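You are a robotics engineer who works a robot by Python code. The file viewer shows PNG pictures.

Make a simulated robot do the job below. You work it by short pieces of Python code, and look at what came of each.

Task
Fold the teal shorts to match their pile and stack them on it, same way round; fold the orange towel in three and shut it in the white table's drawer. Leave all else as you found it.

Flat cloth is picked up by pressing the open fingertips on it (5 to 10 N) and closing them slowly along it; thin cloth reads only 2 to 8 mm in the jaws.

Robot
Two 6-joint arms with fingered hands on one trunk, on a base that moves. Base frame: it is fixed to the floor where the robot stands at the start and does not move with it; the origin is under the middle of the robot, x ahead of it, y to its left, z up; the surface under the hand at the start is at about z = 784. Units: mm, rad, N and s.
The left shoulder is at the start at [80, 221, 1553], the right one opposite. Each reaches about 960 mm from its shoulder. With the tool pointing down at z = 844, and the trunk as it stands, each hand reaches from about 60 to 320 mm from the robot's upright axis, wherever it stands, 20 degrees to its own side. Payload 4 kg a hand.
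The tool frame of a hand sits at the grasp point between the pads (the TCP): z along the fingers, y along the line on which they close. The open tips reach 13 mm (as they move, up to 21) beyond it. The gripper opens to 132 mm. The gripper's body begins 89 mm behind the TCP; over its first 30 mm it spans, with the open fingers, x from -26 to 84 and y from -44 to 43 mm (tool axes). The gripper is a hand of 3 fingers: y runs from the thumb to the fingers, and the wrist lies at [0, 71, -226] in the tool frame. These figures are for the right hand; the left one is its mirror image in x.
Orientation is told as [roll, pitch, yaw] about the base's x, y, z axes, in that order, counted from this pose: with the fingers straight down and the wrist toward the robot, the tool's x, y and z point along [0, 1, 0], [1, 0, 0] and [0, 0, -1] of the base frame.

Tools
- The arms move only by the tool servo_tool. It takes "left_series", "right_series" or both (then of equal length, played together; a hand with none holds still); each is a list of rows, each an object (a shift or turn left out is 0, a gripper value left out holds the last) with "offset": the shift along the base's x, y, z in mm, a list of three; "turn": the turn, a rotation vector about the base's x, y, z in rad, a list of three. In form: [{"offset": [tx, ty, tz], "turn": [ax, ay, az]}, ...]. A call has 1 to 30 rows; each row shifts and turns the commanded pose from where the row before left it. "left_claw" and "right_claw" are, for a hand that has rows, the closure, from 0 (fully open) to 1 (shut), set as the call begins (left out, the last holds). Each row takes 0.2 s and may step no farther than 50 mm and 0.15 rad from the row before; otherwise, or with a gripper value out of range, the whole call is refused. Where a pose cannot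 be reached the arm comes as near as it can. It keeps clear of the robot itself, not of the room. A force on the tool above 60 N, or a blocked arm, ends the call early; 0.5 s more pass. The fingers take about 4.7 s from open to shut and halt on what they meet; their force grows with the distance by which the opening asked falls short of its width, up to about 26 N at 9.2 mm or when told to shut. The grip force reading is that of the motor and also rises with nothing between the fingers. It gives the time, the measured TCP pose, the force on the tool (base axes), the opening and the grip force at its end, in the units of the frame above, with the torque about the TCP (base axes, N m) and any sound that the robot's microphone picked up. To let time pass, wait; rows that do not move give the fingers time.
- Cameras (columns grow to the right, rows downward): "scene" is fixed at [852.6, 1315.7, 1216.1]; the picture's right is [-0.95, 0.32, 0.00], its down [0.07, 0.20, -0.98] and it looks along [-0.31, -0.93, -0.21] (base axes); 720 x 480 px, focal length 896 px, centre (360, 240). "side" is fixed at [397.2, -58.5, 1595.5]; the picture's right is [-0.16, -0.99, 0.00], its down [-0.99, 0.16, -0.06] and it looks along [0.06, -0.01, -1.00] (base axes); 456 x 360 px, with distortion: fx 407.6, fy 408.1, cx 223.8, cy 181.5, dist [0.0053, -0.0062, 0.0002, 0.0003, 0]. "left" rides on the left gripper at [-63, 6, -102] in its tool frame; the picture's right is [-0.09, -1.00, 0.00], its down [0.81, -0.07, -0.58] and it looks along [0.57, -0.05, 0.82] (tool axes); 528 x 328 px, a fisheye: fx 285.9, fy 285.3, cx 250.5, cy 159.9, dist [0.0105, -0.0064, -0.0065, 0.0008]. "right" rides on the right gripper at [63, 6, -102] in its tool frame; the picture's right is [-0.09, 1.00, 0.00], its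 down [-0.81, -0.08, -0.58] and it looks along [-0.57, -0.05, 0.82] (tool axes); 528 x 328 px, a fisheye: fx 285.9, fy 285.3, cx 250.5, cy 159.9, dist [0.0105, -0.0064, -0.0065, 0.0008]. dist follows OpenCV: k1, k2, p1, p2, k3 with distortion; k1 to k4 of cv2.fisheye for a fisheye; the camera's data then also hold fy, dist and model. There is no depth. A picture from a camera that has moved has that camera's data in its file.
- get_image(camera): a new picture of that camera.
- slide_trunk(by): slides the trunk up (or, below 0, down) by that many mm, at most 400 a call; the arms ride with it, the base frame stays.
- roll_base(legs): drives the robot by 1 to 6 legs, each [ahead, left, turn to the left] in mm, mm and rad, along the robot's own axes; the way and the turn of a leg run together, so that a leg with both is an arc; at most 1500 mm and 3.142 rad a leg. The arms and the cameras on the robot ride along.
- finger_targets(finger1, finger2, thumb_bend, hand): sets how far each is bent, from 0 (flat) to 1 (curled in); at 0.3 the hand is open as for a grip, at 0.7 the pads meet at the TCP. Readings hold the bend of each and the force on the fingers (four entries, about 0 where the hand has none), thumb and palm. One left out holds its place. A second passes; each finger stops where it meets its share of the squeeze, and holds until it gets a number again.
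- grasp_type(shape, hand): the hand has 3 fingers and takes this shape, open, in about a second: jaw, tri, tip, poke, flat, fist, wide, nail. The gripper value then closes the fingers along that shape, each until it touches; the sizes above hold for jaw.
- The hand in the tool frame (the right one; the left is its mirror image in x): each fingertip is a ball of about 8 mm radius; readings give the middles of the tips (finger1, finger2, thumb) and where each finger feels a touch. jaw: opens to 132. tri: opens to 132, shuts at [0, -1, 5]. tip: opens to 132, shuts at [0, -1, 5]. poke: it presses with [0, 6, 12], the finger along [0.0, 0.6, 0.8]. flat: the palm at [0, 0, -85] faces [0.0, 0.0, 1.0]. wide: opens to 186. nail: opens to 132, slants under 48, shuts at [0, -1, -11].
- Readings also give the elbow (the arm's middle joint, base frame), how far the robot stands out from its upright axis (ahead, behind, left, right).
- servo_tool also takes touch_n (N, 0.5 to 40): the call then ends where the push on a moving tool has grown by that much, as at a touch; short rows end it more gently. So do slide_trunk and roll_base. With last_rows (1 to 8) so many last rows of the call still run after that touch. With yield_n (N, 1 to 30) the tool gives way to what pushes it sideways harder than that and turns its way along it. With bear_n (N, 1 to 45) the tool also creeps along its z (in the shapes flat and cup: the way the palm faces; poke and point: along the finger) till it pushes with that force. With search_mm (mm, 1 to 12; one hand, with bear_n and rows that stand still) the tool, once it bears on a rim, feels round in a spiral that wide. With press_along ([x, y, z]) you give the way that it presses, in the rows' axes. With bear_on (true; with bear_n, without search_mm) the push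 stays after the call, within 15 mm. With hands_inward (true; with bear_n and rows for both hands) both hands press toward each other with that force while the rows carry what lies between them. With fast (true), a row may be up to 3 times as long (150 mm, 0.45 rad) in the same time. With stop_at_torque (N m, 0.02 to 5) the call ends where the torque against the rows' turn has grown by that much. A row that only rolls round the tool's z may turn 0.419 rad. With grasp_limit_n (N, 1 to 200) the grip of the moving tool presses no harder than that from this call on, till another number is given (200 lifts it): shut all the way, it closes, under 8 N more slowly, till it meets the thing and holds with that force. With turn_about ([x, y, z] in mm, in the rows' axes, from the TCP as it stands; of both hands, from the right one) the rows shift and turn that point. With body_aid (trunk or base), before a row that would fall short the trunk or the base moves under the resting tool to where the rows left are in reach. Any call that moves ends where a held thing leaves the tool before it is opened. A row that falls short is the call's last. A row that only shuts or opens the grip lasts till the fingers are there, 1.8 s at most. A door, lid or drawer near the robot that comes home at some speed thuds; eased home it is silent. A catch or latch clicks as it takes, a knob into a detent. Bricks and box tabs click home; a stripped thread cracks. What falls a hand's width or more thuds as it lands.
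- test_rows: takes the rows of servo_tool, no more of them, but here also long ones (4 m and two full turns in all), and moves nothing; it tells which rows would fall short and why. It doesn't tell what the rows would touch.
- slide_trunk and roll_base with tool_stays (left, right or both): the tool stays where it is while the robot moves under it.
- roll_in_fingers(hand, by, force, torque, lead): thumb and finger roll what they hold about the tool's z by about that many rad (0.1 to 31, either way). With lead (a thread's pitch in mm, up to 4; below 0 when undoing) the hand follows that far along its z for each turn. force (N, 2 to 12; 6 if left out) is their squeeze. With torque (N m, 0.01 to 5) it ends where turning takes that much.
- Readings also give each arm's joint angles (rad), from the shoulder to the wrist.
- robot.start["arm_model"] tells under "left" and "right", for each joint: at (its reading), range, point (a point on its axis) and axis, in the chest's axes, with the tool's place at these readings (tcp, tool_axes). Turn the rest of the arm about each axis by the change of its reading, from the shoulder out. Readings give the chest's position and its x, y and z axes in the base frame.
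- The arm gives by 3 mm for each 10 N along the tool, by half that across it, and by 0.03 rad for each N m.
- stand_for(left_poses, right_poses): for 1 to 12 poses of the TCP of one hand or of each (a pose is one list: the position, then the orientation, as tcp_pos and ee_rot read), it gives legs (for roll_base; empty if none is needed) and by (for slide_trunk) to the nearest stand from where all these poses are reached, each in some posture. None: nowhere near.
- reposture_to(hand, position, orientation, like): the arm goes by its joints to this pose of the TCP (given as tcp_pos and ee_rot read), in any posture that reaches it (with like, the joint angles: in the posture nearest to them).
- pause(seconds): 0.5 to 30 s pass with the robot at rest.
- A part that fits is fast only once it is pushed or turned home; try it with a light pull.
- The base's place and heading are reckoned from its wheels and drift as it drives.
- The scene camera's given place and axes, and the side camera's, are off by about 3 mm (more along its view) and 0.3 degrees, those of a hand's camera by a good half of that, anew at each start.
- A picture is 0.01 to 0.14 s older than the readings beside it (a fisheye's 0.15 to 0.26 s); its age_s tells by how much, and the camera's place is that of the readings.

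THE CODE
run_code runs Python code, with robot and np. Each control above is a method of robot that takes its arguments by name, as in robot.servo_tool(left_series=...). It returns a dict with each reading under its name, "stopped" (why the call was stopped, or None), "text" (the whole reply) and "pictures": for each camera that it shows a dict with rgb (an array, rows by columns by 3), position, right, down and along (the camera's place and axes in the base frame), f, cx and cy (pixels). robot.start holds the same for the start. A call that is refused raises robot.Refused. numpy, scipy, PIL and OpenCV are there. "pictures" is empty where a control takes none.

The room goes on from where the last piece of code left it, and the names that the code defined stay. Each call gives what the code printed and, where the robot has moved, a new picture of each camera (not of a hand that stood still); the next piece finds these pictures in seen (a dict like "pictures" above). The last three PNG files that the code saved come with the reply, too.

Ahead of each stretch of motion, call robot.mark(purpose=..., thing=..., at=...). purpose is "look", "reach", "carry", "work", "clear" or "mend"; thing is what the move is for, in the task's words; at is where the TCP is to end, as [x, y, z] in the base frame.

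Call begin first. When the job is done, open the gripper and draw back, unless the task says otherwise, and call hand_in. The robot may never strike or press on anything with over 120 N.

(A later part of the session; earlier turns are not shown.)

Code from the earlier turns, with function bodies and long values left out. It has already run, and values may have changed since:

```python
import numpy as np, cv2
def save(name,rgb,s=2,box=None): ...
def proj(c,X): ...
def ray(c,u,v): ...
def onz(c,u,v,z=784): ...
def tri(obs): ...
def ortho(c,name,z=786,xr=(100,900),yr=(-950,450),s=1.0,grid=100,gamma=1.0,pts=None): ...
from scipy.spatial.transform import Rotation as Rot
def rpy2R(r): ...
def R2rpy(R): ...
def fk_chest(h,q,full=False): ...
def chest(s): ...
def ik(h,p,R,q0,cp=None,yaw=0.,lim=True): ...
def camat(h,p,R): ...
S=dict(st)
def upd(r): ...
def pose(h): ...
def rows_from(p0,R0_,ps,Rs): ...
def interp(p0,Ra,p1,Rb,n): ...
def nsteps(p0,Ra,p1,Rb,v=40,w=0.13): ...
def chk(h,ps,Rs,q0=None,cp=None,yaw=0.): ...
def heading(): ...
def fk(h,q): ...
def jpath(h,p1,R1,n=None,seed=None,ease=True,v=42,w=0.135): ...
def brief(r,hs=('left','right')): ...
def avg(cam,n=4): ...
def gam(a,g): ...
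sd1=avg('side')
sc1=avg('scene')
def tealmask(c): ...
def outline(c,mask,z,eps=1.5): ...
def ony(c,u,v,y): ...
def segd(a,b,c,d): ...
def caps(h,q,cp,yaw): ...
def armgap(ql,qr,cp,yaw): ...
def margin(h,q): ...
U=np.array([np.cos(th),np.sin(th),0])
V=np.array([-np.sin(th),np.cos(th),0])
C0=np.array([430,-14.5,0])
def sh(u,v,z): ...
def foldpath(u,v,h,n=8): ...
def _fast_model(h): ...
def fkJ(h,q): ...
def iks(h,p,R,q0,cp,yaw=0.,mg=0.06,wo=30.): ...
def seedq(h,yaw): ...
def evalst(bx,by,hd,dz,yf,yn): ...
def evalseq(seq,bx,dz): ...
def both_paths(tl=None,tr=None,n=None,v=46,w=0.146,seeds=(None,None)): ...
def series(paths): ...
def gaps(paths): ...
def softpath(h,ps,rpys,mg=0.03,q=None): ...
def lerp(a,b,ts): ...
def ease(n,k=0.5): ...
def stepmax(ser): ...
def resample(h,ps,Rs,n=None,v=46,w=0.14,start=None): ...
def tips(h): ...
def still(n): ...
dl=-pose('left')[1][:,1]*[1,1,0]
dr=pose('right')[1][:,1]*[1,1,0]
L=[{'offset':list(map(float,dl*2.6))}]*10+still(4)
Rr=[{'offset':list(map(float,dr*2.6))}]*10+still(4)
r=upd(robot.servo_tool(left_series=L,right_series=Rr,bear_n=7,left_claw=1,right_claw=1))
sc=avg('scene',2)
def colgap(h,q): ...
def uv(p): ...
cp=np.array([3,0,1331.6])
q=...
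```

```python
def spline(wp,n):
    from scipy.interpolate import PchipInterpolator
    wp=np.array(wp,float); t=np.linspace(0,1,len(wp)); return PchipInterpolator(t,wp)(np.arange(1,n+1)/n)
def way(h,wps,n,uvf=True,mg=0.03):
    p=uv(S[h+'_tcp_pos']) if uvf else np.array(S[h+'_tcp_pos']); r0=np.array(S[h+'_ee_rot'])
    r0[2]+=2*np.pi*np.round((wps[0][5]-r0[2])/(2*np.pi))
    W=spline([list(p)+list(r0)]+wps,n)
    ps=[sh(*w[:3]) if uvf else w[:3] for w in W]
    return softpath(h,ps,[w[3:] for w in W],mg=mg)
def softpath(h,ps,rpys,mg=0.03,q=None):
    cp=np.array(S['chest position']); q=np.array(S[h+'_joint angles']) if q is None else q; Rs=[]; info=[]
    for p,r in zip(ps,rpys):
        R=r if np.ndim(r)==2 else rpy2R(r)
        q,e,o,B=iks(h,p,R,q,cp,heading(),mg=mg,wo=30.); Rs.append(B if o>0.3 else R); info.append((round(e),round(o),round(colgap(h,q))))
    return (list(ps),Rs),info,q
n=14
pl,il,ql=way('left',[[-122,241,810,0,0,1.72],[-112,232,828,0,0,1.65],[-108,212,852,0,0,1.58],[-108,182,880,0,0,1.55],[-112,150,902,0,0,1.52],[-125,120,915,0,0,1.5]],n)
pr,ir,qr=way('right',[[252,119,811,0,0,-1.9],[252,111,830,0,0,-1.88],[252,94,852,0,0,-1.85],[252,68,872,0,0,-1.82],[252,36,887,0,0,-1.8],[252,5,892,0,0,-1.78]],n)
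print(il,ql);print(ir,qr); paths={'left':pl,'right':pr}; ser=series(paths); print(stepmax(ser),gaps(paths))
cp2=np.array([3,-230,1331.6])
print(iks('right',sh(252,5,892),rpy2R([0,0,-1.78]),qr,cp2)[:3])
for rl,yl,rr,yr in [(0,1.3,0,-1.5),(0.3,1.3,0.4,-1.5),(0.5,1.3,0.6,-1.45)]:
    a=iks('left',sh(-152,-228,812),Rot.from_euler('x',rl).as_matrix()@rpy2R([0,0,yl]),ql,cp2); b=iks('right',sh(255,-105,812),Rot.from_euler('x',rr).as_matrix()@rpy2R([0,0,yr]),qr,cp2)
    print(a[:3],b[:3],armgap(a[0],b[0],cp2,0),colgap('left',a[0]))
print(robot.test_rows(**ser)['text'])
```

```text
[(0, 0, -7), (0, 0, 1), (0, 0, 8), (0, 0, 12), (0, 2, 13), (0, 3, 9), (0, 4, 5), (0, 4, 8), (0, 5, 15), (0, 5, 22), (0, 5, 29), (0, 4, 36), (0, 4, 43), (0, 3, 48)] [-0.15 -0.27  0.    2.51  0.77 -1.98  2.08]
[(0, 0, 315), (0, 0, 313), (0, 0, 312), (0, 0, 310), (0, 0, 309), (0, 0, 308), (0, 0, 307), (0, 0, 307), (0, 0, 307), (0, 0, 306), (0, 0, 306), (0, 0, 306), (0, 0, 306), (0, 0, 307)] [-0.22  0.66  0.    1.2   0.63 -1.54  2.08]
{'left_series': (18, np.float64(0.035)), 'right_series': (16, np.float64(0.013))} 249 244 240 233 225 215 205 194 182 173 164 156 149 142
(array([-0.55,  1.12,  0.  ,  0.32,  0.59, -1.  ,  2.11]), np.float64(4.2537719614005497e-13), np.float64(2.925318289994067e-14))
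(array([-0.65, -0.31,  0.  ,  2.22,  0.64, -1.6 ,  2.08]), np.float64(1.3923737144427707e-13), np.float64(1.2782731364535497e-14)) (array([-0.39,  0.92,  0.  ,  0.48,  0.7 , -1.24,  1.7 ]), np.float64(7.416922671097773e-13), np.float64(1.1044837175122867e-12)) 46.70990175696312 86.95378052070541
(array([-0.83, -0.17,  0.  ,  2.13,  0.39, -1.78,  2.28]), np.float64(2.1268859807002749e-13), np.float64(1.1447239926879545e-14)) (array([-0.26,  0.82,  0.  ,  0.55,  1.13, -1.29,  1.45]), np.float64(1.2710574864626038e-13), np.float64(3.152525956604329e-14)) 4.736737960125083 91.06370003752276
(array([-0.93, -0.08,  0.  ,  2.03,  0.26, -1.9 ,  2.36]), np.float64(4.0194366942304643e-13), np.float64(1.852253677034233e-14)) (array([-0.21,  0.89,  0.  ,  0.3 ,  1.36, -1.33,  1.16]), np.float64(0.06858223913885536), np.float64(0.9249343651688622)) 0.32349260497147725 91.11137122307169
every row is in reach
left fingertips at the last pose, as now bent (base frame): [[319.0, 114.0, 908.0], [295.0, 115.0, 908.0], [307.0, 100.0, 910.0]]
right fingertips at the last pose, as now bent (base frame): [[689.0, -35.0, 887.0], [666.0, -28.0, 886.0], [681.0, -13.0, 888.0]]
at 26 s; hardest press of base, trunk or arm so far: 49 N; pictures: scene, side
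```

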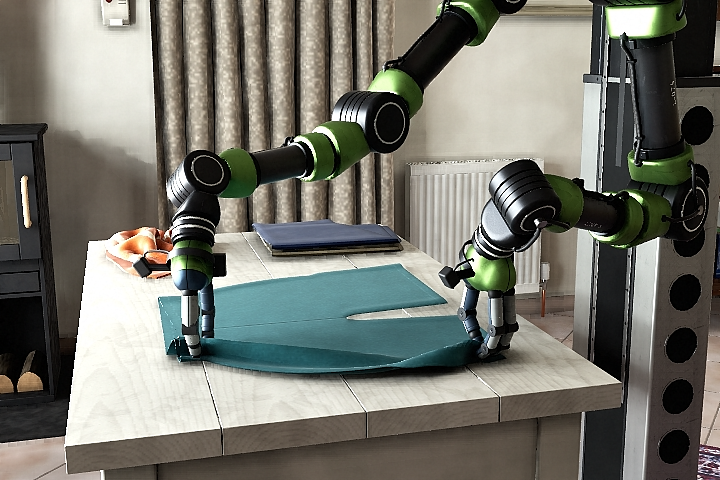

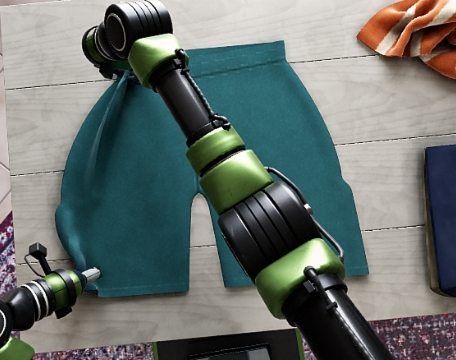

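```python
pr,ir,qr=way('right',[[252,119,811,0,0,-1.9],[252,110,830,0,0,-1.89],[252,90,853,0,0,-1.88],[252,58,874,0,0,-1.86],[252,22,888,0,0,-1.84],[252,-15,890,0,0,-1.82]],n)
paths={'left':pl,'right':pr}; ser=series(paths)
robot.mark(purpose='work',thing='teal shorts: fold the left half over the right',at=list(map(float,sh(255,-105,812))))
r=upd(robot.servo_tool(**ser)); brief(r)
```

```text
t 29.7 stopped: None
left [307.4, 111.1, 912.6] [-0.035, 0.012, 1.525] F [1.0, -0.2, -0.2] open 0.3 grip 25.7 q [-0.164, -0.295, 0.0, 2.513, 0.766, -1.953, 2.07]
right [678.2, -43.9, 889.8] [0.002, 0.002, -1.817] F [-1.0, 0.1, -0.3] open 1.5 grip 26.4 q [-0.185, 0.625, 0.0, 1.251, 0.625, -1.541, 2.091]
chest [2.9, 0.4, 1331.8] base [-3.0, 1.0, -0.002]
left joints allow a turn about the tool's z of: [0.0, -0.349] | right joints allow a turn about the tool's z of: [0.873, -0.873] | the left forearm leant on something, up to 50 N | hardest press of base, trunk or arm so far: 50 N
at 30 s; hardest press of base, trunk or arm so far: 50 N; pictures: scene, right, left, side
```

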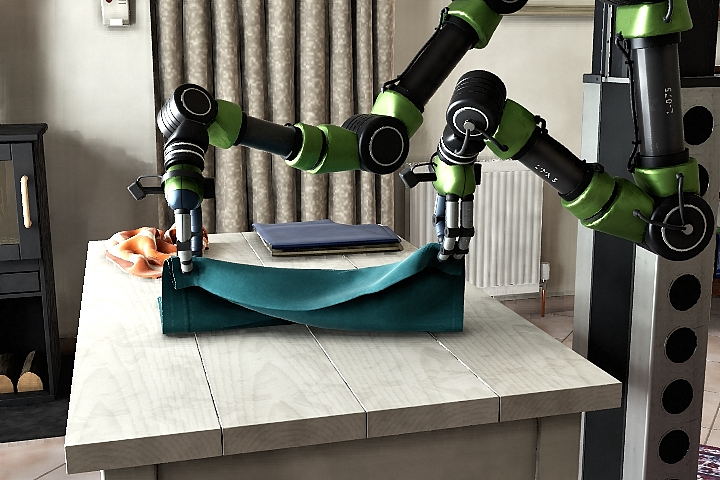

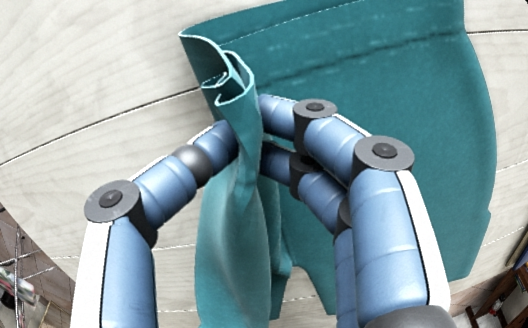

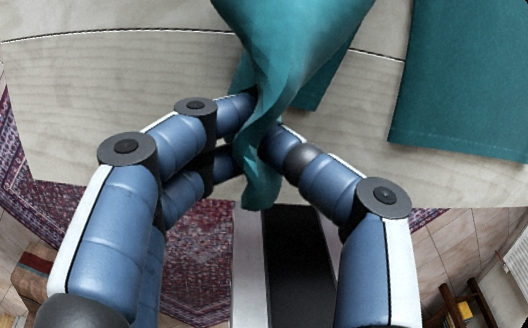

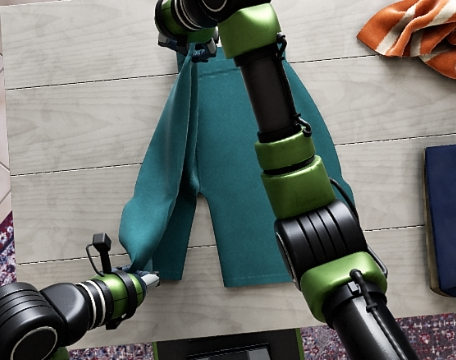

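```python
r=upd(robot.roll_base(legs=[[0,-220,0]],tool_stays='right')); brief(r)
print(uv(S['left_tcp_pos']),uv(S['right_tcp_pos']))
sd=avg('side',2); ortho(sd,'a.png',z=789,xr=(150,800),yr=(-450,250),s=1.6,gamma=0.8)
```

```text
t 35.0 stopped: None
left [309.0, -102.5, 912.4] [-0.035, 0.012, 1.524] F [0.4, -0.2, 0.0] open 0.3 grip 26.3 q [-0.164, -0.295, 0.0, 2.513, 0.766, -1.953, 2.07]
right [679.7, -37.6, 889.4] [0.002, 0.0, -1.819] F [0.0, -0.3, -0.2] open 1.5 grip 26.3 q [-0.517, 0.916, 0.0, 0.714, 0.531, -1.159, 2.234]
chest [4.6, -212.4, 1331.8] base [0.5, -214.0, -0.002]
hardest press of base, trunk or arm so far: 50 N
[-115.49  -95.12  912.4 ] [250.64  -8.03 889.4 ]
at 35 s; hardest press of base, trunk or arm so far: 50 N; pictures: scene, right, left, side, a.png
```

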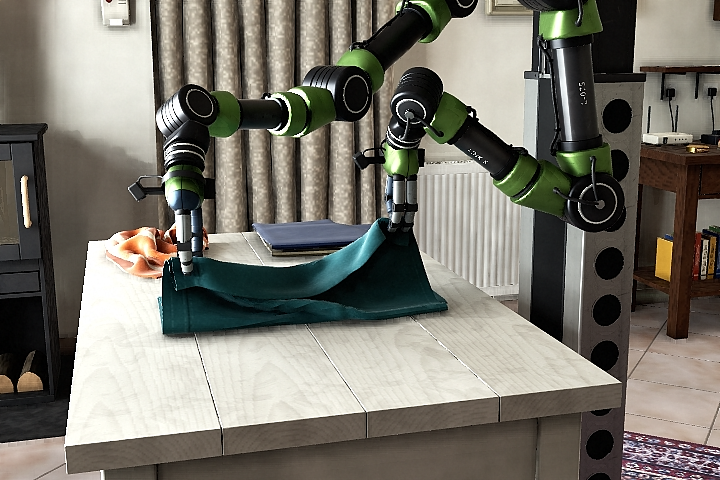

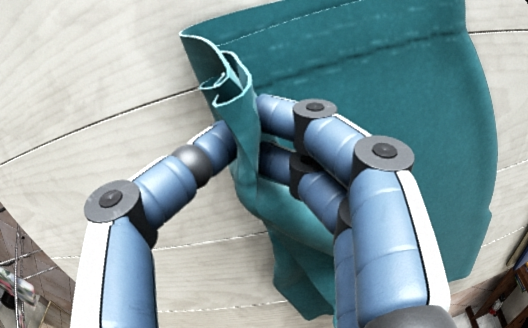

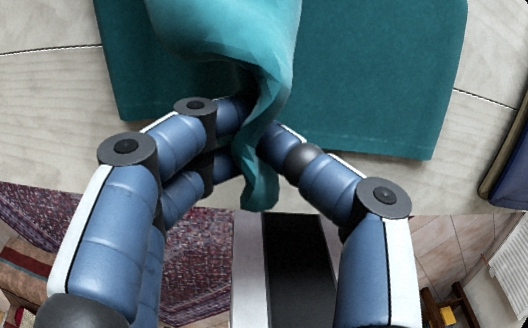

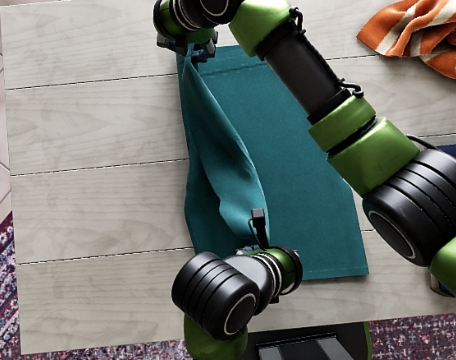

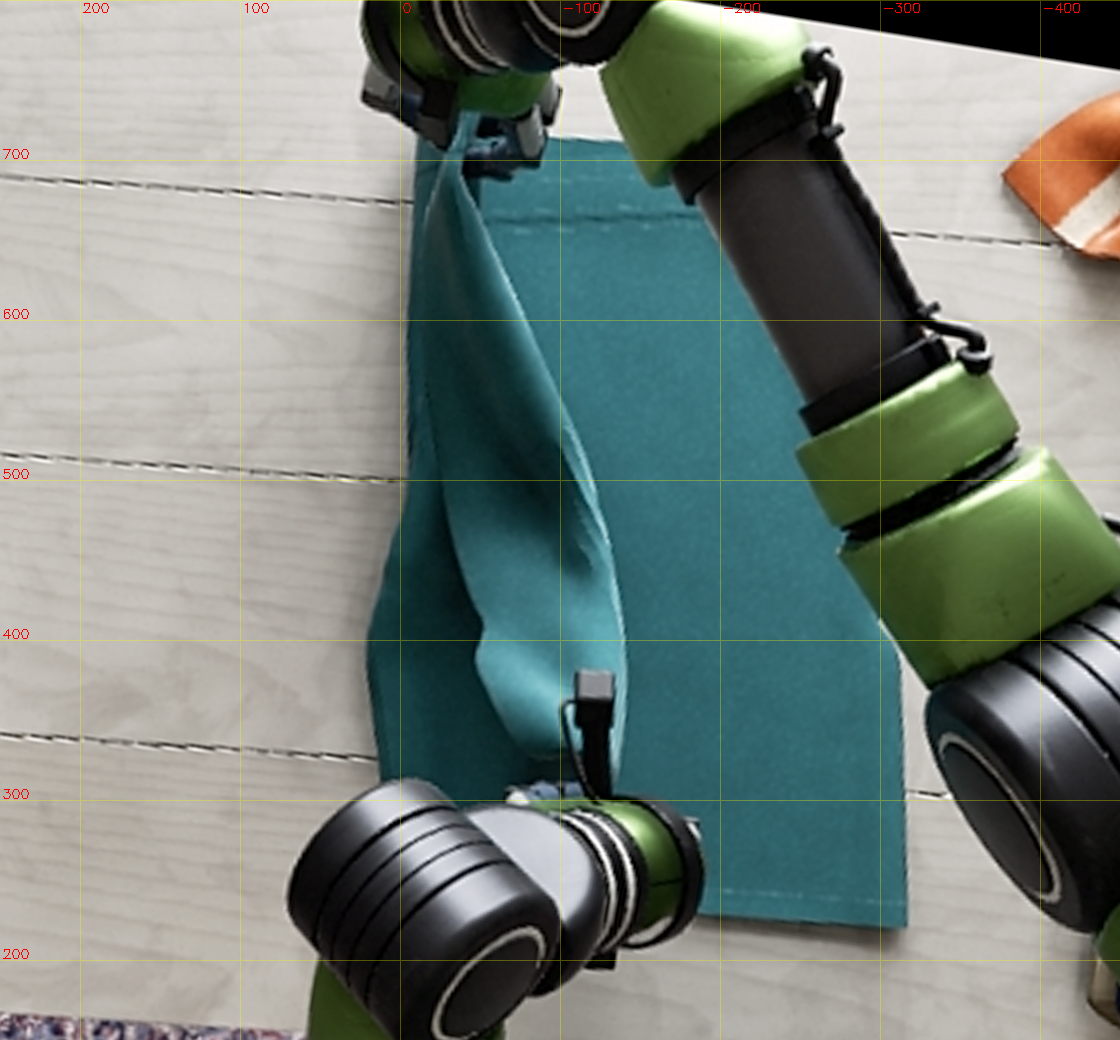

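```python
def rr(rx,yaw,ry=0): return list(R2rpy(Rot.from_euler('xy',[rx,ry]).as_matrix()@rpy2R([0,0,yaw])))
n=12
pl,il,ql=way('left',[[-135,-140,890]+rr(0.03,1.45),[-148,-185,858]+rr(0.1,1.36),[-152,-214,832]+rr(0.17,1.3),[-152,-226,818]+rr(0.2,1.27)],n)
pr,ir,qr=way('right',[[253,-45,876]+rr(0.1,-1.72),[255,-78,852]+rr(0.22,-1.62),[256,-97,830]+rr(0.3,-1.54),[256,-104,818]+rr(0.35,-1.5)],n)
print(il,ql);print(ir,qr); paths={'left':pl,'right':pr}; ser=series(paths); print(stepmax(ser),gaps(paths))
t=robot.test_rows(**ser)['text']; print(t)
if t.startswith('every row'):
    r=upd(robot.servo_tool(**ser)); brief(r)
    sd=avg('side',2); ortho(sd,'a.png',z=789,xr=(150,800),yr=(-450,250),s=1.6,gamma=0.8)
```

```text
[(0, 0, 58), (0, 0, 65), (0, 0, 72), (0, 0, 78), (0, 0, 83), (0, 0, 86), (0, 0, 88), (0, 0, 90), (0, 0, 90), (0, 0, 91), (0, 0, 91), (0, 0, 91)] [-0.81 -0.18  0.    2.16  0.47 -1.73  2.24]
[(0, 0, 318), (0, 0, 318), (0, 0, 317), (0, 0, 316), (0, 0, 316), (0, 0, 318), (0, 0, 320), (0, 0, 322), (0, 0, 324), (0, 0, 326), (0, 0, 329), (0, 0, 330)] [-0.25  0.78  0.    0.66  1.06 -1.33  1.53]
{'left_series': (20, np.float64(0.04)), 'right_series': (14, np.float64(0.055))} 70 66 61 57 50 40 30 21 15 11 8 7
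every row is in reach
left fingertips at the last pose, as now bent (base frame): [[277.0, -231.0, 813.0], [254.0, -224.0, 815.0], [261.0, -241.0, 813.0]]
right fingertips at the last pose, as now bent (base frame): [[692.0, -141.0, 811.0], [668.0, -140.0, 810.0], [678.0, -123.0, 818.0]]
t 37.7 stopped: None
left [265.4, -232.0, 818.0] [0.052, -0.194, 1.267] F [5.2, 2.7, 0.1] open 0.3 grip 26.0 q [-0.826, -0.192, 0.0, 2.159, 0.459, -1.717, 2.243]
right [677.9, -135.4, 817.5] [0.021, 0.353, -1.494] F [-5.5, -2.2, -0.8] open 1.8 grip 26.2 q [-0.255, 0.757, 0.0, 0.693, 1.063, -1.34, 1.538]
chest [4.8, -213.9, 1331.8] base [0.5, -213.9, -0.002]
left joints allow a turn about the tool's z of: [0.349, -0.698] | right joints allow a turn about the tool's z of: [1.047, -0.349] | hardest press of base, trunk or arm so far: 50 N
at 38 s; hardest press of base, trunk or arm so far: 50 N; pictures: scene, right, left, side, a.png
```

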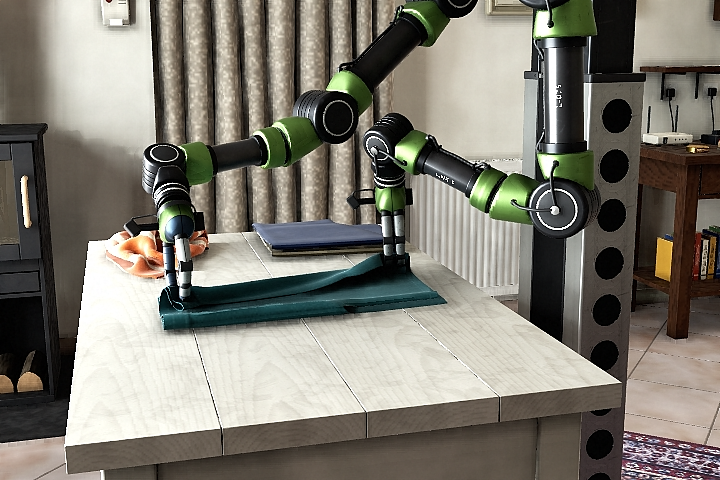

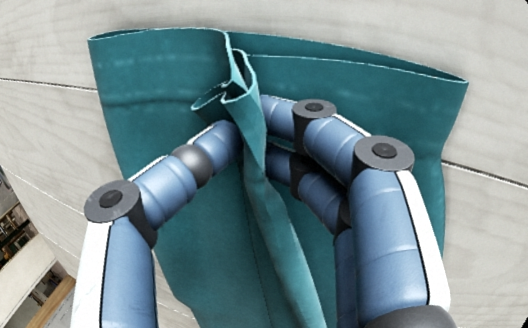

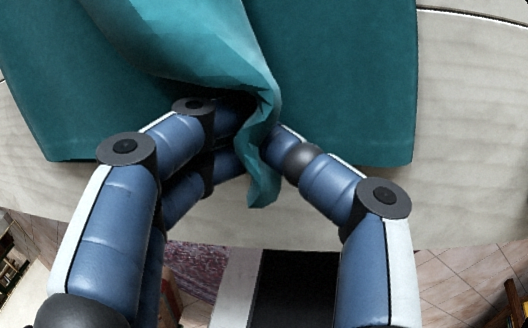

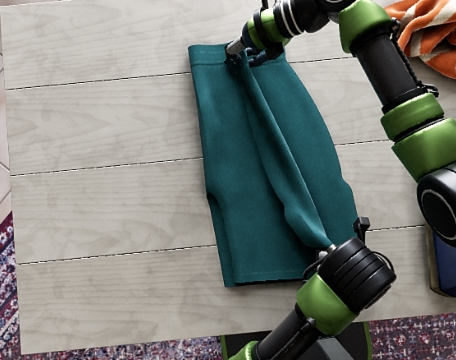

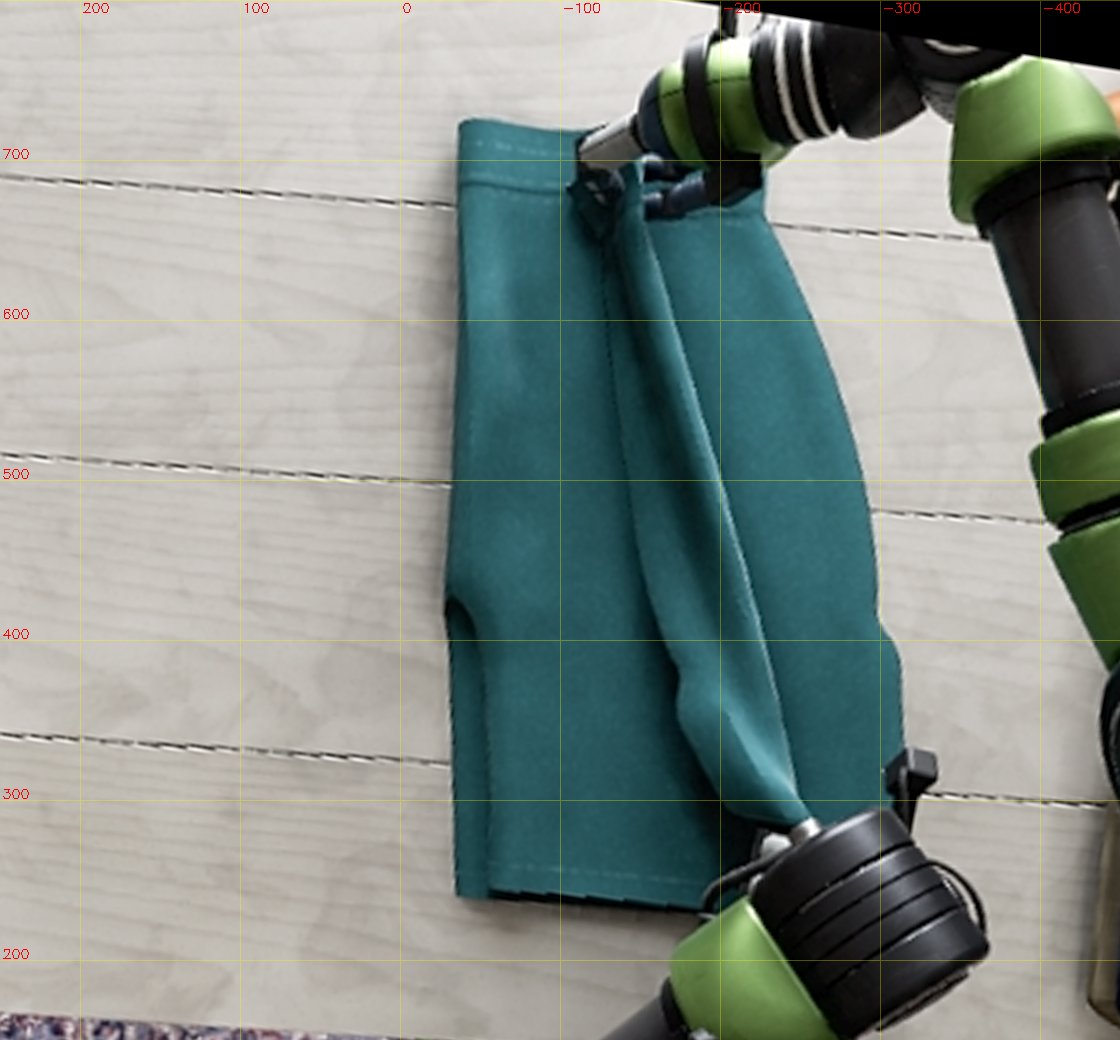

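```python
robot.mark(purpose='clear',thing='teal shorts',at=[672,-125,885])
L=[{'offset':[2,5,-3]},{'offset':[2,4,-2]}]+still(3)+[{'offset':[0,0,6]},{'offset':[1,2,12]},{'offset':[3,6,18]},{'offset':[4,8,18]},{'offset':[4,8,14]}]
Rr=[{'offset':[-2,4,-3]},{'offset':[-1,3,-2]}]+still(3)+[{'offset':[0,0,6]},{'offset':[0,-2,12]},{'offset':[-3,-6,18]},{'offset':[-4,-8,18]},{'offset':[-4,-8,14]}]
r=upd(robot.servo_tool(left_series=L,right_series=Rr,left_claw=0.5,right_claw=0.5)); brief(r)
sd=avg('side',2); ortho(sd,'a.png',z=791,xr=(150,800),yr=(-450,250),s=1.6,gamma=0.8)
```

```text
t 40.3 stopped: None
left [280.5, -199.0, 881.6] [0.056, -0.188, 1.264] F [0.2, 0.6, 0.3] open 65.7 grip 0.1 q [-0.702, -0.154, 0.0, 2.323, 0.524, -1.948, 2.243]
right [665.4, -152.1, 881.7] [0.026, 0.353, -1.494] F [-0.3, -0.3, -1.4] open 66.9 grip 0.1 q [-0.232, 0.658, 0.0, 1.059, 1.03, -1.491, 1.758]
chest [4.5, -213.9, 1331.8] base [0.5, -213.9, -0.002]
left joints allow a turn about the tool's z of: [0.0, -0.873] | right joints allow a turn about the tool's z of: [1.047, -1.222] | hardest press of base, trunk or arm so far: 50 N
at 40 s; hardest press of base, trunk or arm so far: 50 N; pictures: scene, right, left, side, a.png
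```

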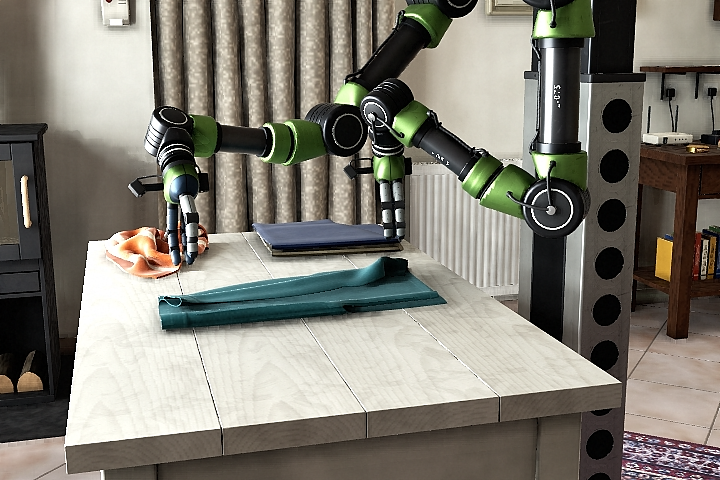

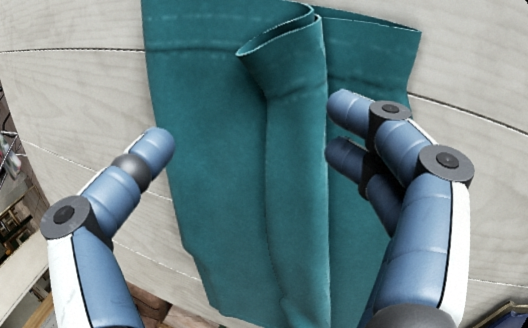

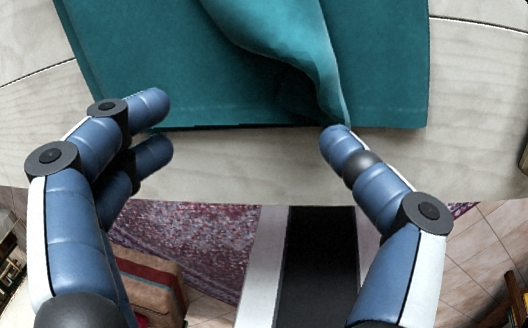

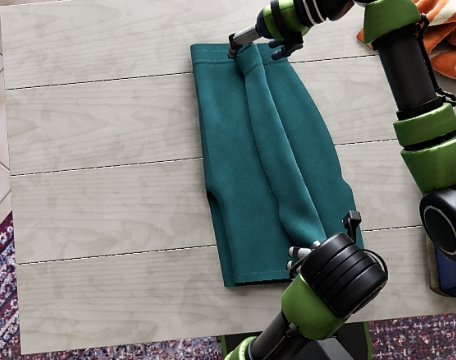

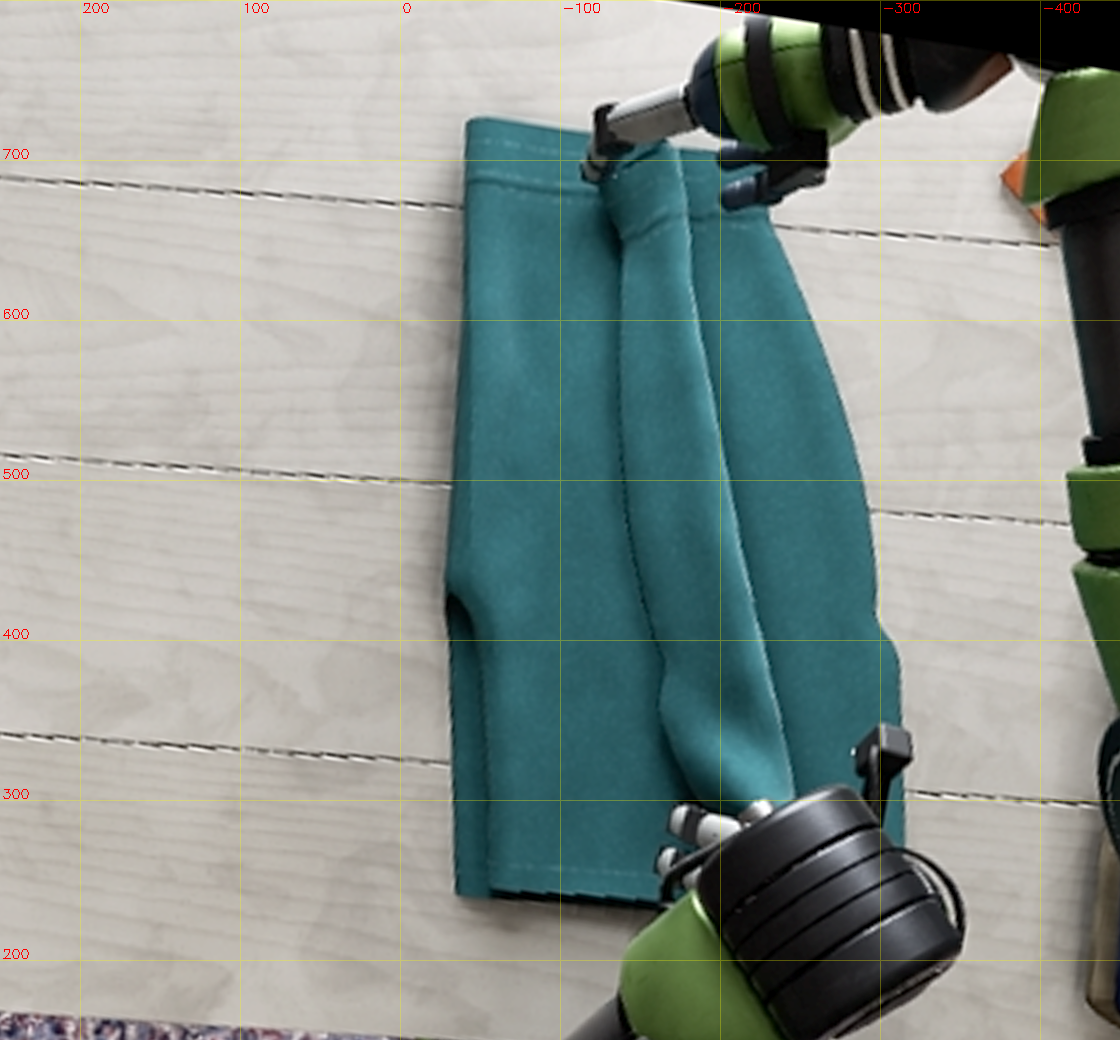

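```python
cl=avg('left',3); cr=avg('right',3); sc=avg('scene',3)
save('a.png',gam(cl['rgb'],0.6),3,(100,0,450,200)); save('b.png',gam(cr['rgb'],0.6),3,(100,0,450,328)); save('c.png',gam(sc['rgb'],0.6),5,(150,240,455,345))
```

```text
at 40 s; hardest press of base, trunk or arm so far: 50 N; pictures: a.png, b.png, c.png
```

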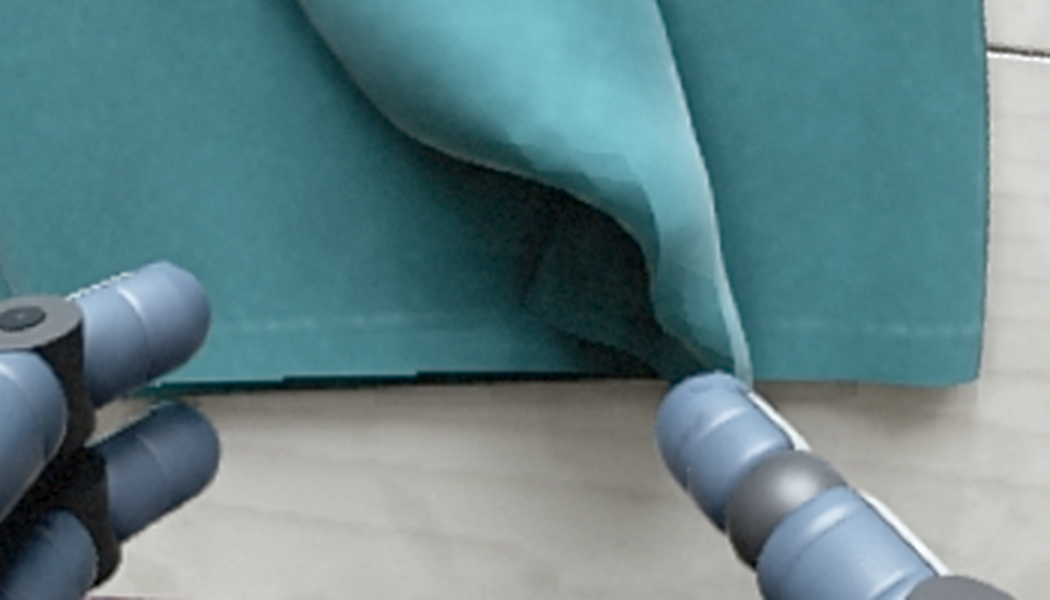

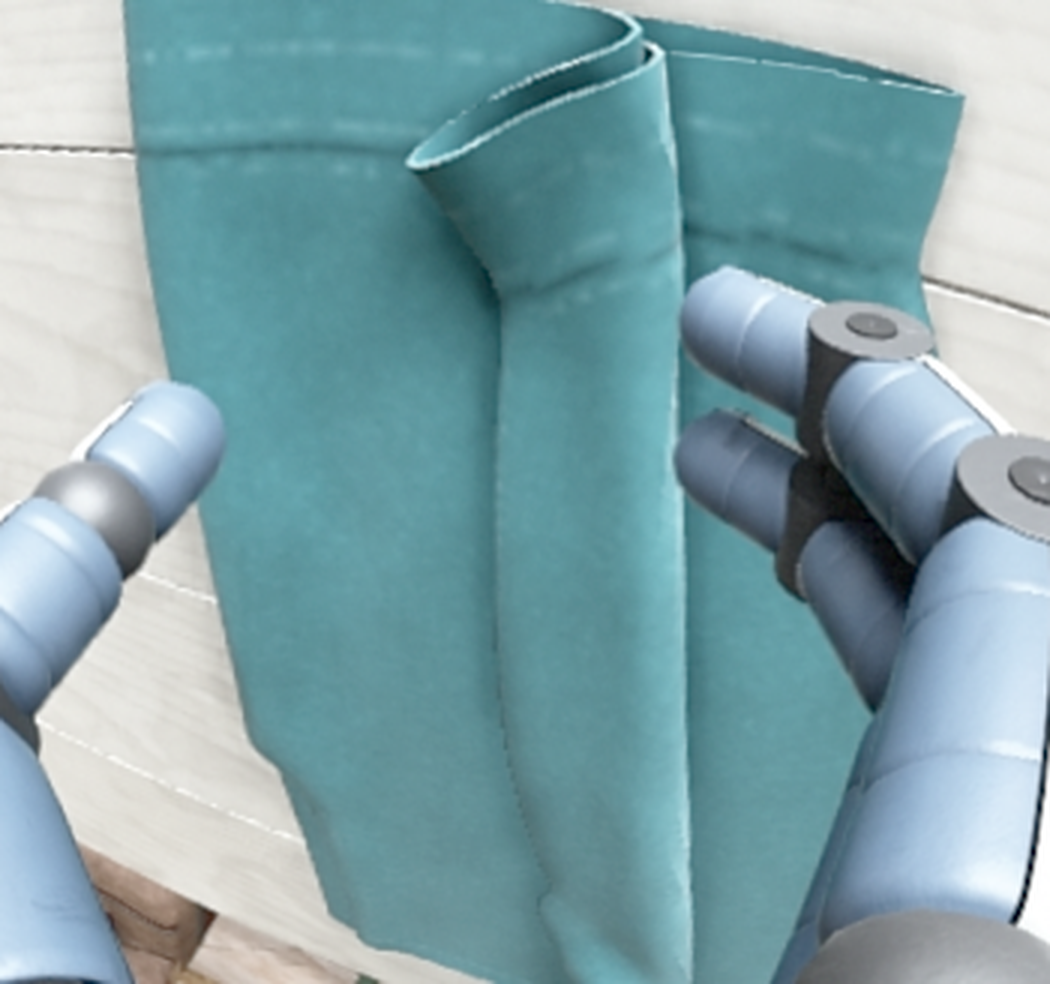

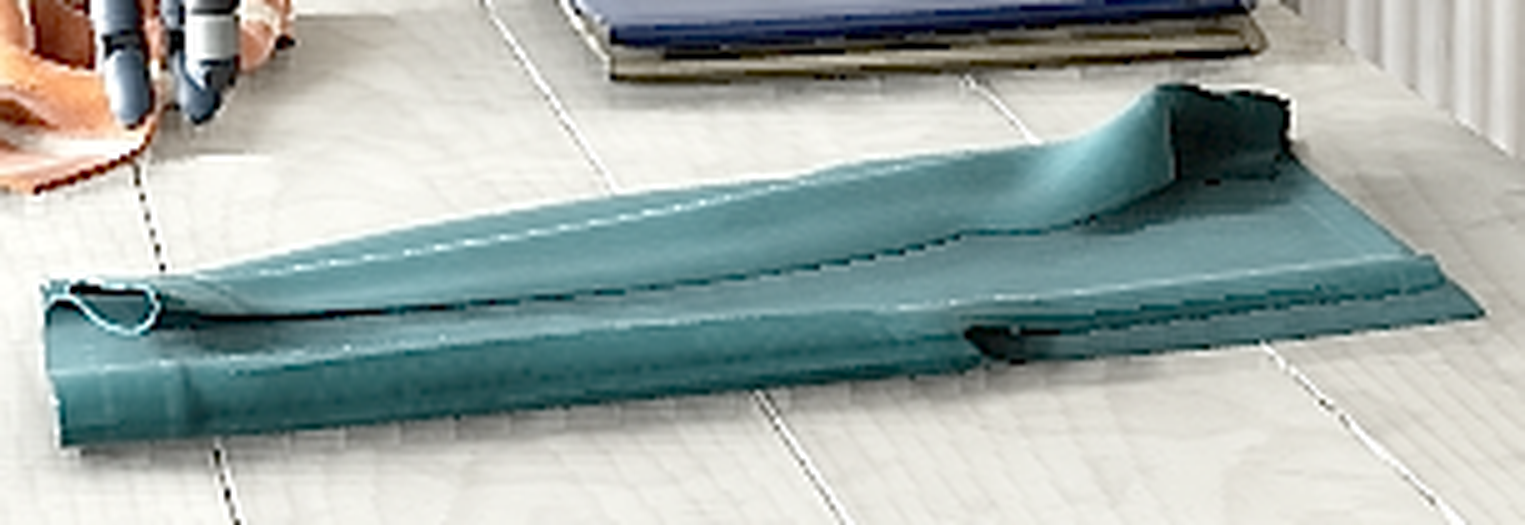

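```python
def sdp(x,y,z=791): return (sd,*proj(sd,[x,y,z]))
print('waist corner by right cam',onz(cr,420.3,31.7,790),' by start side',onz(sd1,285.5,41.5,790))
print('hem corner by left cam',onz(cl,425.7,127,789),' side',onz(sd1,370.5,274.5,789))
print('kink',tri([(cr,280.3,301.5),sdp(360,-163)]),'band',tri([(cr,266.3,99.7),sdp(650,-138)]),'tip',tri([(cr,236,54),(sc,181.5,298.5)]))
print('band on fold',tri([(cr,145,50.5),sdp(686,-41)]))
for u,v in [(540,305),(760,287),(950,238),(1100,215),(1170,178)]:
    uu,vv=150+u/5-0.4,240+v/5-0.4
    print([ony(sc,uu,vv,y).round() for y in (-135,-150,-165,-180,-200)])
```

```text
waist corner by right cam [ 708.83 -229.89  790.  ]  by start side [ 702.5  -233.45  790.  ]
hem corner by left cam [ 226.35 -309.73  789.  ]  side [ 218.25 -320.16  789.  ]
kink [ 360.68 -159.56  795.91] band [ 648.27 -135.12  800.19] tip [ 681.25 -115.11  809.28]
band on fold [682.51 -39.92 807.09]
[array([ 549., -135.,  789.]), array([ 546., -150.,  784.]), array([ 543., -165.,  780.]), array([ 539., -180.,  775.]), array([ 535., -200.,  770.])]
[array([ 471., -135.,  788.]), array([ 467., -150.,  784.]), array([ 463., -165.,  779.]), array([ 459., -180.,  775.]), array([ 454., -200.,  769.])]
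[array([ 402., -135.,  800.]), array([ 398., -150.,  795.]), array([ 393., -165.,  791.]), array([ 388., -180.,  787.]), array([ 382., -200.,  781.])]
[array([ 346., -135.,  803.]), array([ 341., -150.,  799.]), array([ 336., -165.,  795.]), array([ 331., -180.,  790.]), array([ 324., -200.,  785.])]
[array([ 320., -135.,  814.]), array([ 315., -150.,  810.]), array([ 309., -165.,  806.]), array([ 304., -180.,  802.]), array([ 296., -200.,  797.])]
at 40 s; hardest press of base, trunk or arm so far: 50 N; pictures: none, as the robot has not moved
```

```python
OFF=np.array([6,7,0.])
def tipway(h,tt,wps,n):
    p,R=pose(h); r0=np.array(S[h+'_ee_rot']); tt=np.array(tt,float)
    r0[2]+=2*np.pi*np.round((wps[0][5]-r0[2])/(2*np.pi))
    W=spline([list(p+R@tt-OFF)+list(r0)]+wps,n)
    cp=np.array(S['chest position']); q=np.array(S[h+'_joint angles']); ps=[];Rs=[];info=[]
    for w in W:
        R=rpy2R(w[3:])
        for k in range(3):
            q,e,o,B=iks(h,w[:3]+OFF-R@tt,R,q,cp,heading(),mg=0.03)
            if o>0.3: R=B; 
            else: break
        ps.append(w[:3]+OFF-R@tt); Rs.append(R); info.append((round(e),round(np.degrees(Rot.from_matrix(R@rpy2R(w[3:]).T).magnitude())),round(colgap(h,q))))
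    return (ps,Rs),info,q
ol=rr(-0.42,1.4); orr=rr(-0.3,-1.7,-0.2)
n=28
pl,il,ql=tipway('left',[0,58,4.5],[[296,-140,845]+rr(-0.15,1.35),[298,-142,810]+ol,[300,-160,801]+ol,[304,-195,801]+ol,[322,-225,802]+ol,[362,-238,804]+ol,[405,-252,809]+ol,[430,-280,822]+ol],n)
pr,ir,qr=tipway('right',[0,-59,3.5],[[662,-88,850]+rr(0.0,-1.6,-0.1),[664,-88,812]+orr,[664,-100,802]+orr,[662,-128,802]+orr,[655,-155,802]+orr,[635,-178,804]+orr,[615,-200,809]+orr,[605,-228,822]+orr],n)
print(il,ql);print(ir,qr); paths={'left':pl,'right':pr}; ser=series(paths); print(stepmax(ser),gaps(paths))
t=robot.test_rows(**ser)['text']; print(t)
```

```text
[(0, 0, 85), (0, 0, 80), (0, 0, 74), (0, 0, 68), (0, 0, 60), (0, 0, 52), (0, 0, 49), (0, 0, 50), (0, 0, 53), (0, 0, 56), (0, 0, 59), (0, 0, 63), (0, 0, 66), (0, 0, 70), (0, 0, 72), (0, 0, 74), (0, 0, 75), (0, 0, 76), (0, 0, 76), (0, 0, 75), (0, 0, 74), (0, 0, 74), (0, 0, 76), (0, 0, 80), (0, 0, 85), (0, 0, 91), (0, 0, 97), (0, 0, 102)] [-0.45  0.06  0.    1.82  1.03 -1.43  1.93]
[(0, 0, 301), (0, 0, 295), (0, 0, 289), (0, 0, 281), (0, 0, 271), (0, 0, 263), (0, 0, 261), (0, 0, 261), (0, 0, 260), (0, 0, 259), (0, 0, 258), (0, 0, 256), (0, 0, 254), (0, 0, 252), (0, 0, 250), (0, 0, 247), (0, 0, 244), (0, 0, 240), (0, 0, 234), (0, 0, 228), (0, 0, 222), (0, 0, 216), (0, 0, 210), (0, 0, 204), (0, 0, 201), (0, 0, 197), (0, 0, 195), (0, 0, 194)] [-0.33  0.33  0.    1.6   0.28 -1.53  2.02]
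{'left_series': (14, np.float64(0.11)), 'right_series': (10, np.float64(0.126))} 42 46 50 53 56 60 60 60 59 56 52 46 39 33 27 21 17 15 7 0 -4 -5 -2 -3 -4 -6 -10 -13
left hand would fall short: row 26, 27, 28 (row 26: the arm would meet the other arm; short by 4.0 mm and 0.0 rad; another posture of the arm reaches the last pose; with body_aid the robot looks for a place from which the rows are in reach)
left fingertips at the last pose, as now bent (base frame): [[445.0, -290.0, 829.0], [422.0, -286.0, 827.0], [419.0, -362.0, 862.0]]
right fingertips at the last pose, as now bent (base frame): [[604.0, -318.0, 849.0], [580.0, -316.0, 844.0], [607.0, -237.0, 825.0]]
at 40 s; hardest press of base, trunk or arm so far: 50 N; pictures: scene, side
```

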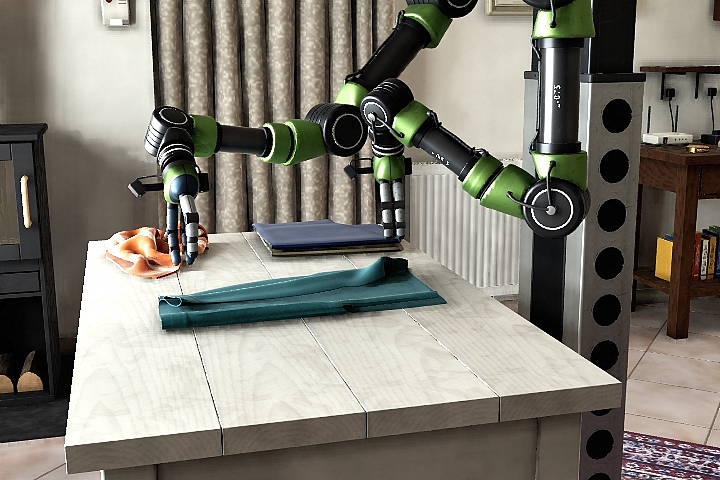

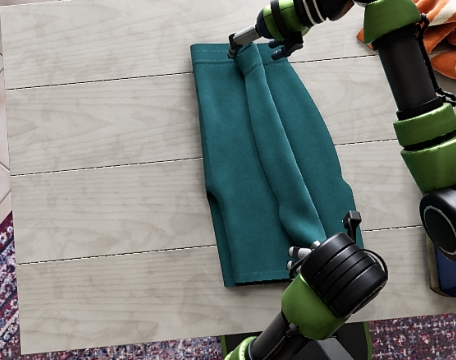

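```python
ol=rr(-0.45,1.4); orr=rr(-0.25,-1.7,-0.2); n=24
pl,il,ql=tipway('left',[0,58,4.5],[[296,-140,845]+rr(-0.15,1.35),[298,-142,810]+ol,[300,-160,801]+ol,[304,-195,801]+ol,[320,-222,802]+ol,[350,-236,804]+rr(-0.5,1.4),[372,-254,811]+rr(-0.55,1.4)],n)
pr,ir,qr=tipway('right',[0,-59,3.5],[[662,-88,850]+rr(0.0,-1.6,-0.1),[664,-88,812]+orr,[664,-104,802]+orr,[660,-140,802]+orr,[648,-170,803]+rr(-0.2,-1.7,-0.2),[625,-196,806]+rr(-0.12,-1.7,-0.15),[610,-222,816]+rr(-0.05,-1.7,-0.1)],n)
paths={'left':pl,'right':pr}; ser=series(paths); g=gaps(paths); print(stepmax(ser),g)
t=robot.test_rows(**ser)['text']; print(t)
if t.startswith('every row') and min(map(int,g.split()))>8:
    robot.mark(purpose='work',thing='teal shorts: brush the turned-back edge flat',at=list(map(float,pl[0][-1])))
    r=upd(robot.servo_tool(**ser,left_claw=0.24,right_claw=0.24)); brief(r)
    sd=avg('side',2); ortho(sd,'a.png',z=791,xr=(150,800),yr=(-450,250),s=1.6,gamma=0.8)
```

```text
{'left_series': (11, np.float64(0.117)), 'right_series': (12, np.float64(0.121))} 41 45 50 54 60 65 66 66 64 61 58 52 45 40 36 34 34 31 31 33 36 39 41 44
every row is in reach
left fingertips at the last pose, as now bent (base frame): [[387.0, -263.0, 820.0], [363.0, -259.0, 818.0], [361.0, -330.0, 862.0]]
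right fingertips at the last pose, as now bent (base frame): [[614.0, -316.0, 819.0], [591.0, -314.0, 817.0], [614.0, -232.0, 816.0]]
t 45.7 stopped: None
left [368.2, -293.3, 844.5] [-0.099, 0.539, 1.374] F [1.1, -0.9, 0.2] open 101.7 grip 0.0 q [-0.393, -0.154, 0.0, 1.969, 1.178, -1.396, 1.805]
right [607.5, -273.1, 821.7] [0.105, -0.037, -1.702] F [0.2, -0.2, 0.0] open 100.5 grip 0.1 q [-0.208, 0.349, 0.0, 1.499, 0.586, -1.517, 1.934]
chest [4.2, -213.8, 1331.8] base [0.5, -213.9, -0.002]
left joints allow a turn about the tool's z of: [0.873, -0.873] | right joints allow a turn about the tool's z of: [0.873, -0.873] | hardest press of base, trunk or arm so far: 50 N
at 46 s; hardest press of base, trunk or arm so far: 50 N; pictures: scene, right, left, side, a.png
```

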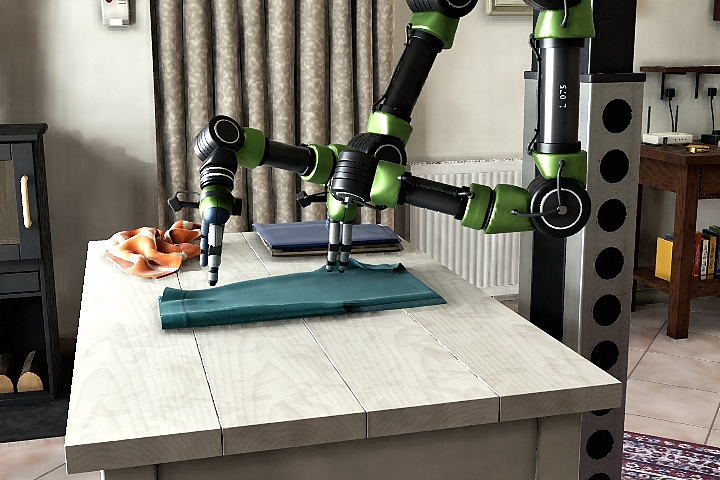

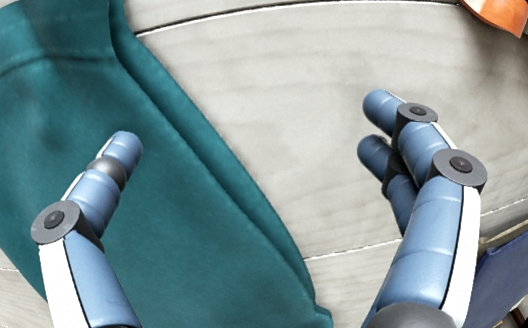

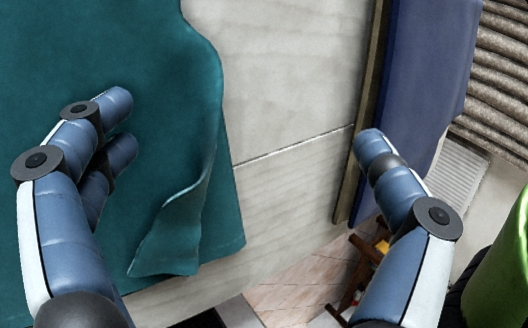

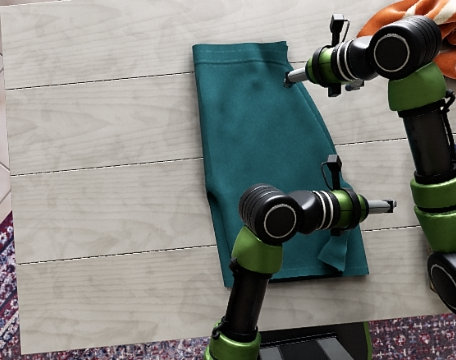

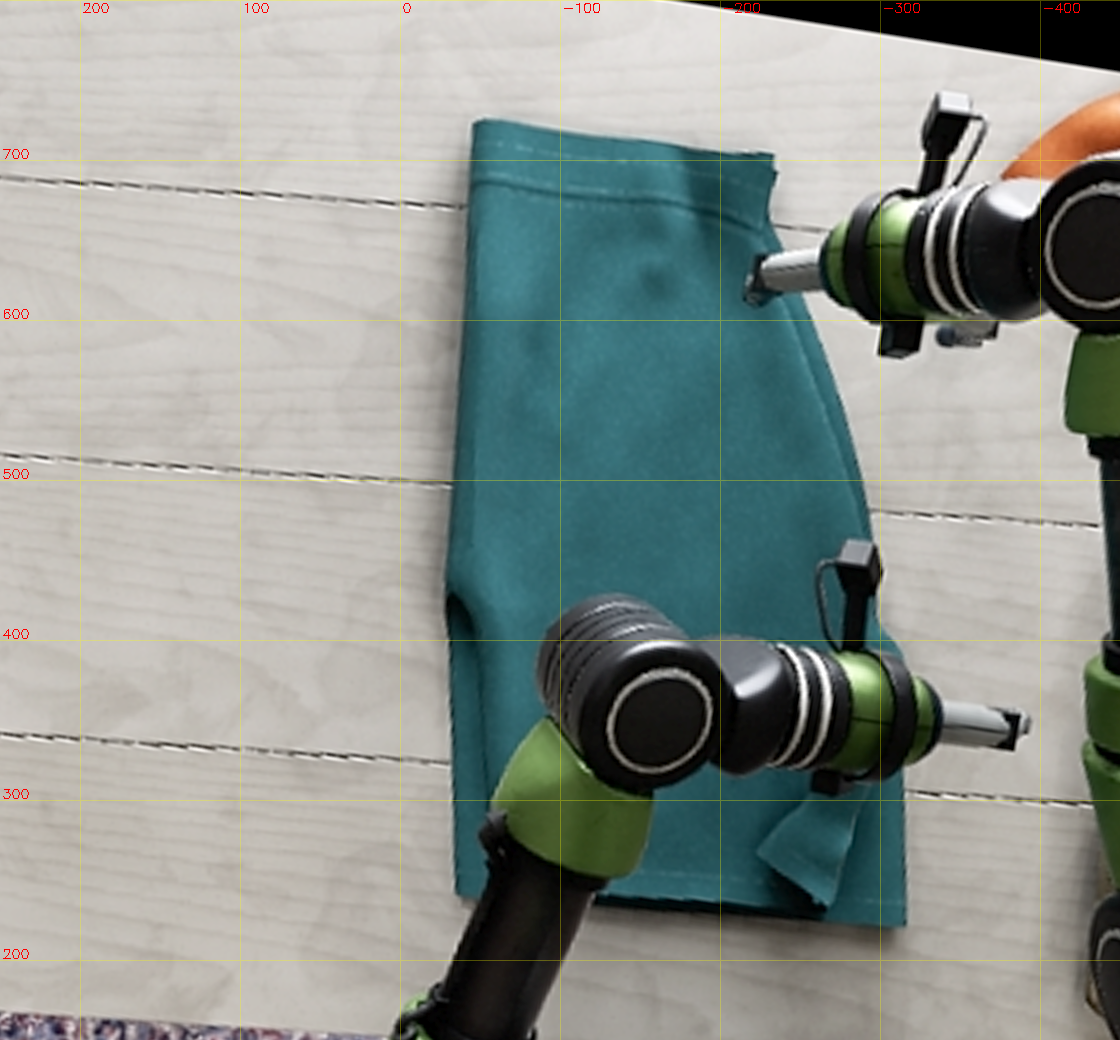

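```python
cl=avg('left',3); sc=avg('scene',3)
save('a.png',gam(cl['rgb'],0.55),5,(90,110,290,310)); save('b.png',gam(sc['rgb'],0.55),10,(330,245,450,315)); save('c.png',gam(sd['rgb'],0.55),10,(290,210,390,290))
```

```text
at 46 s; hardest press of base, trunk or arm so far: 50 N; pictures: a.png, b.png, c.png
```

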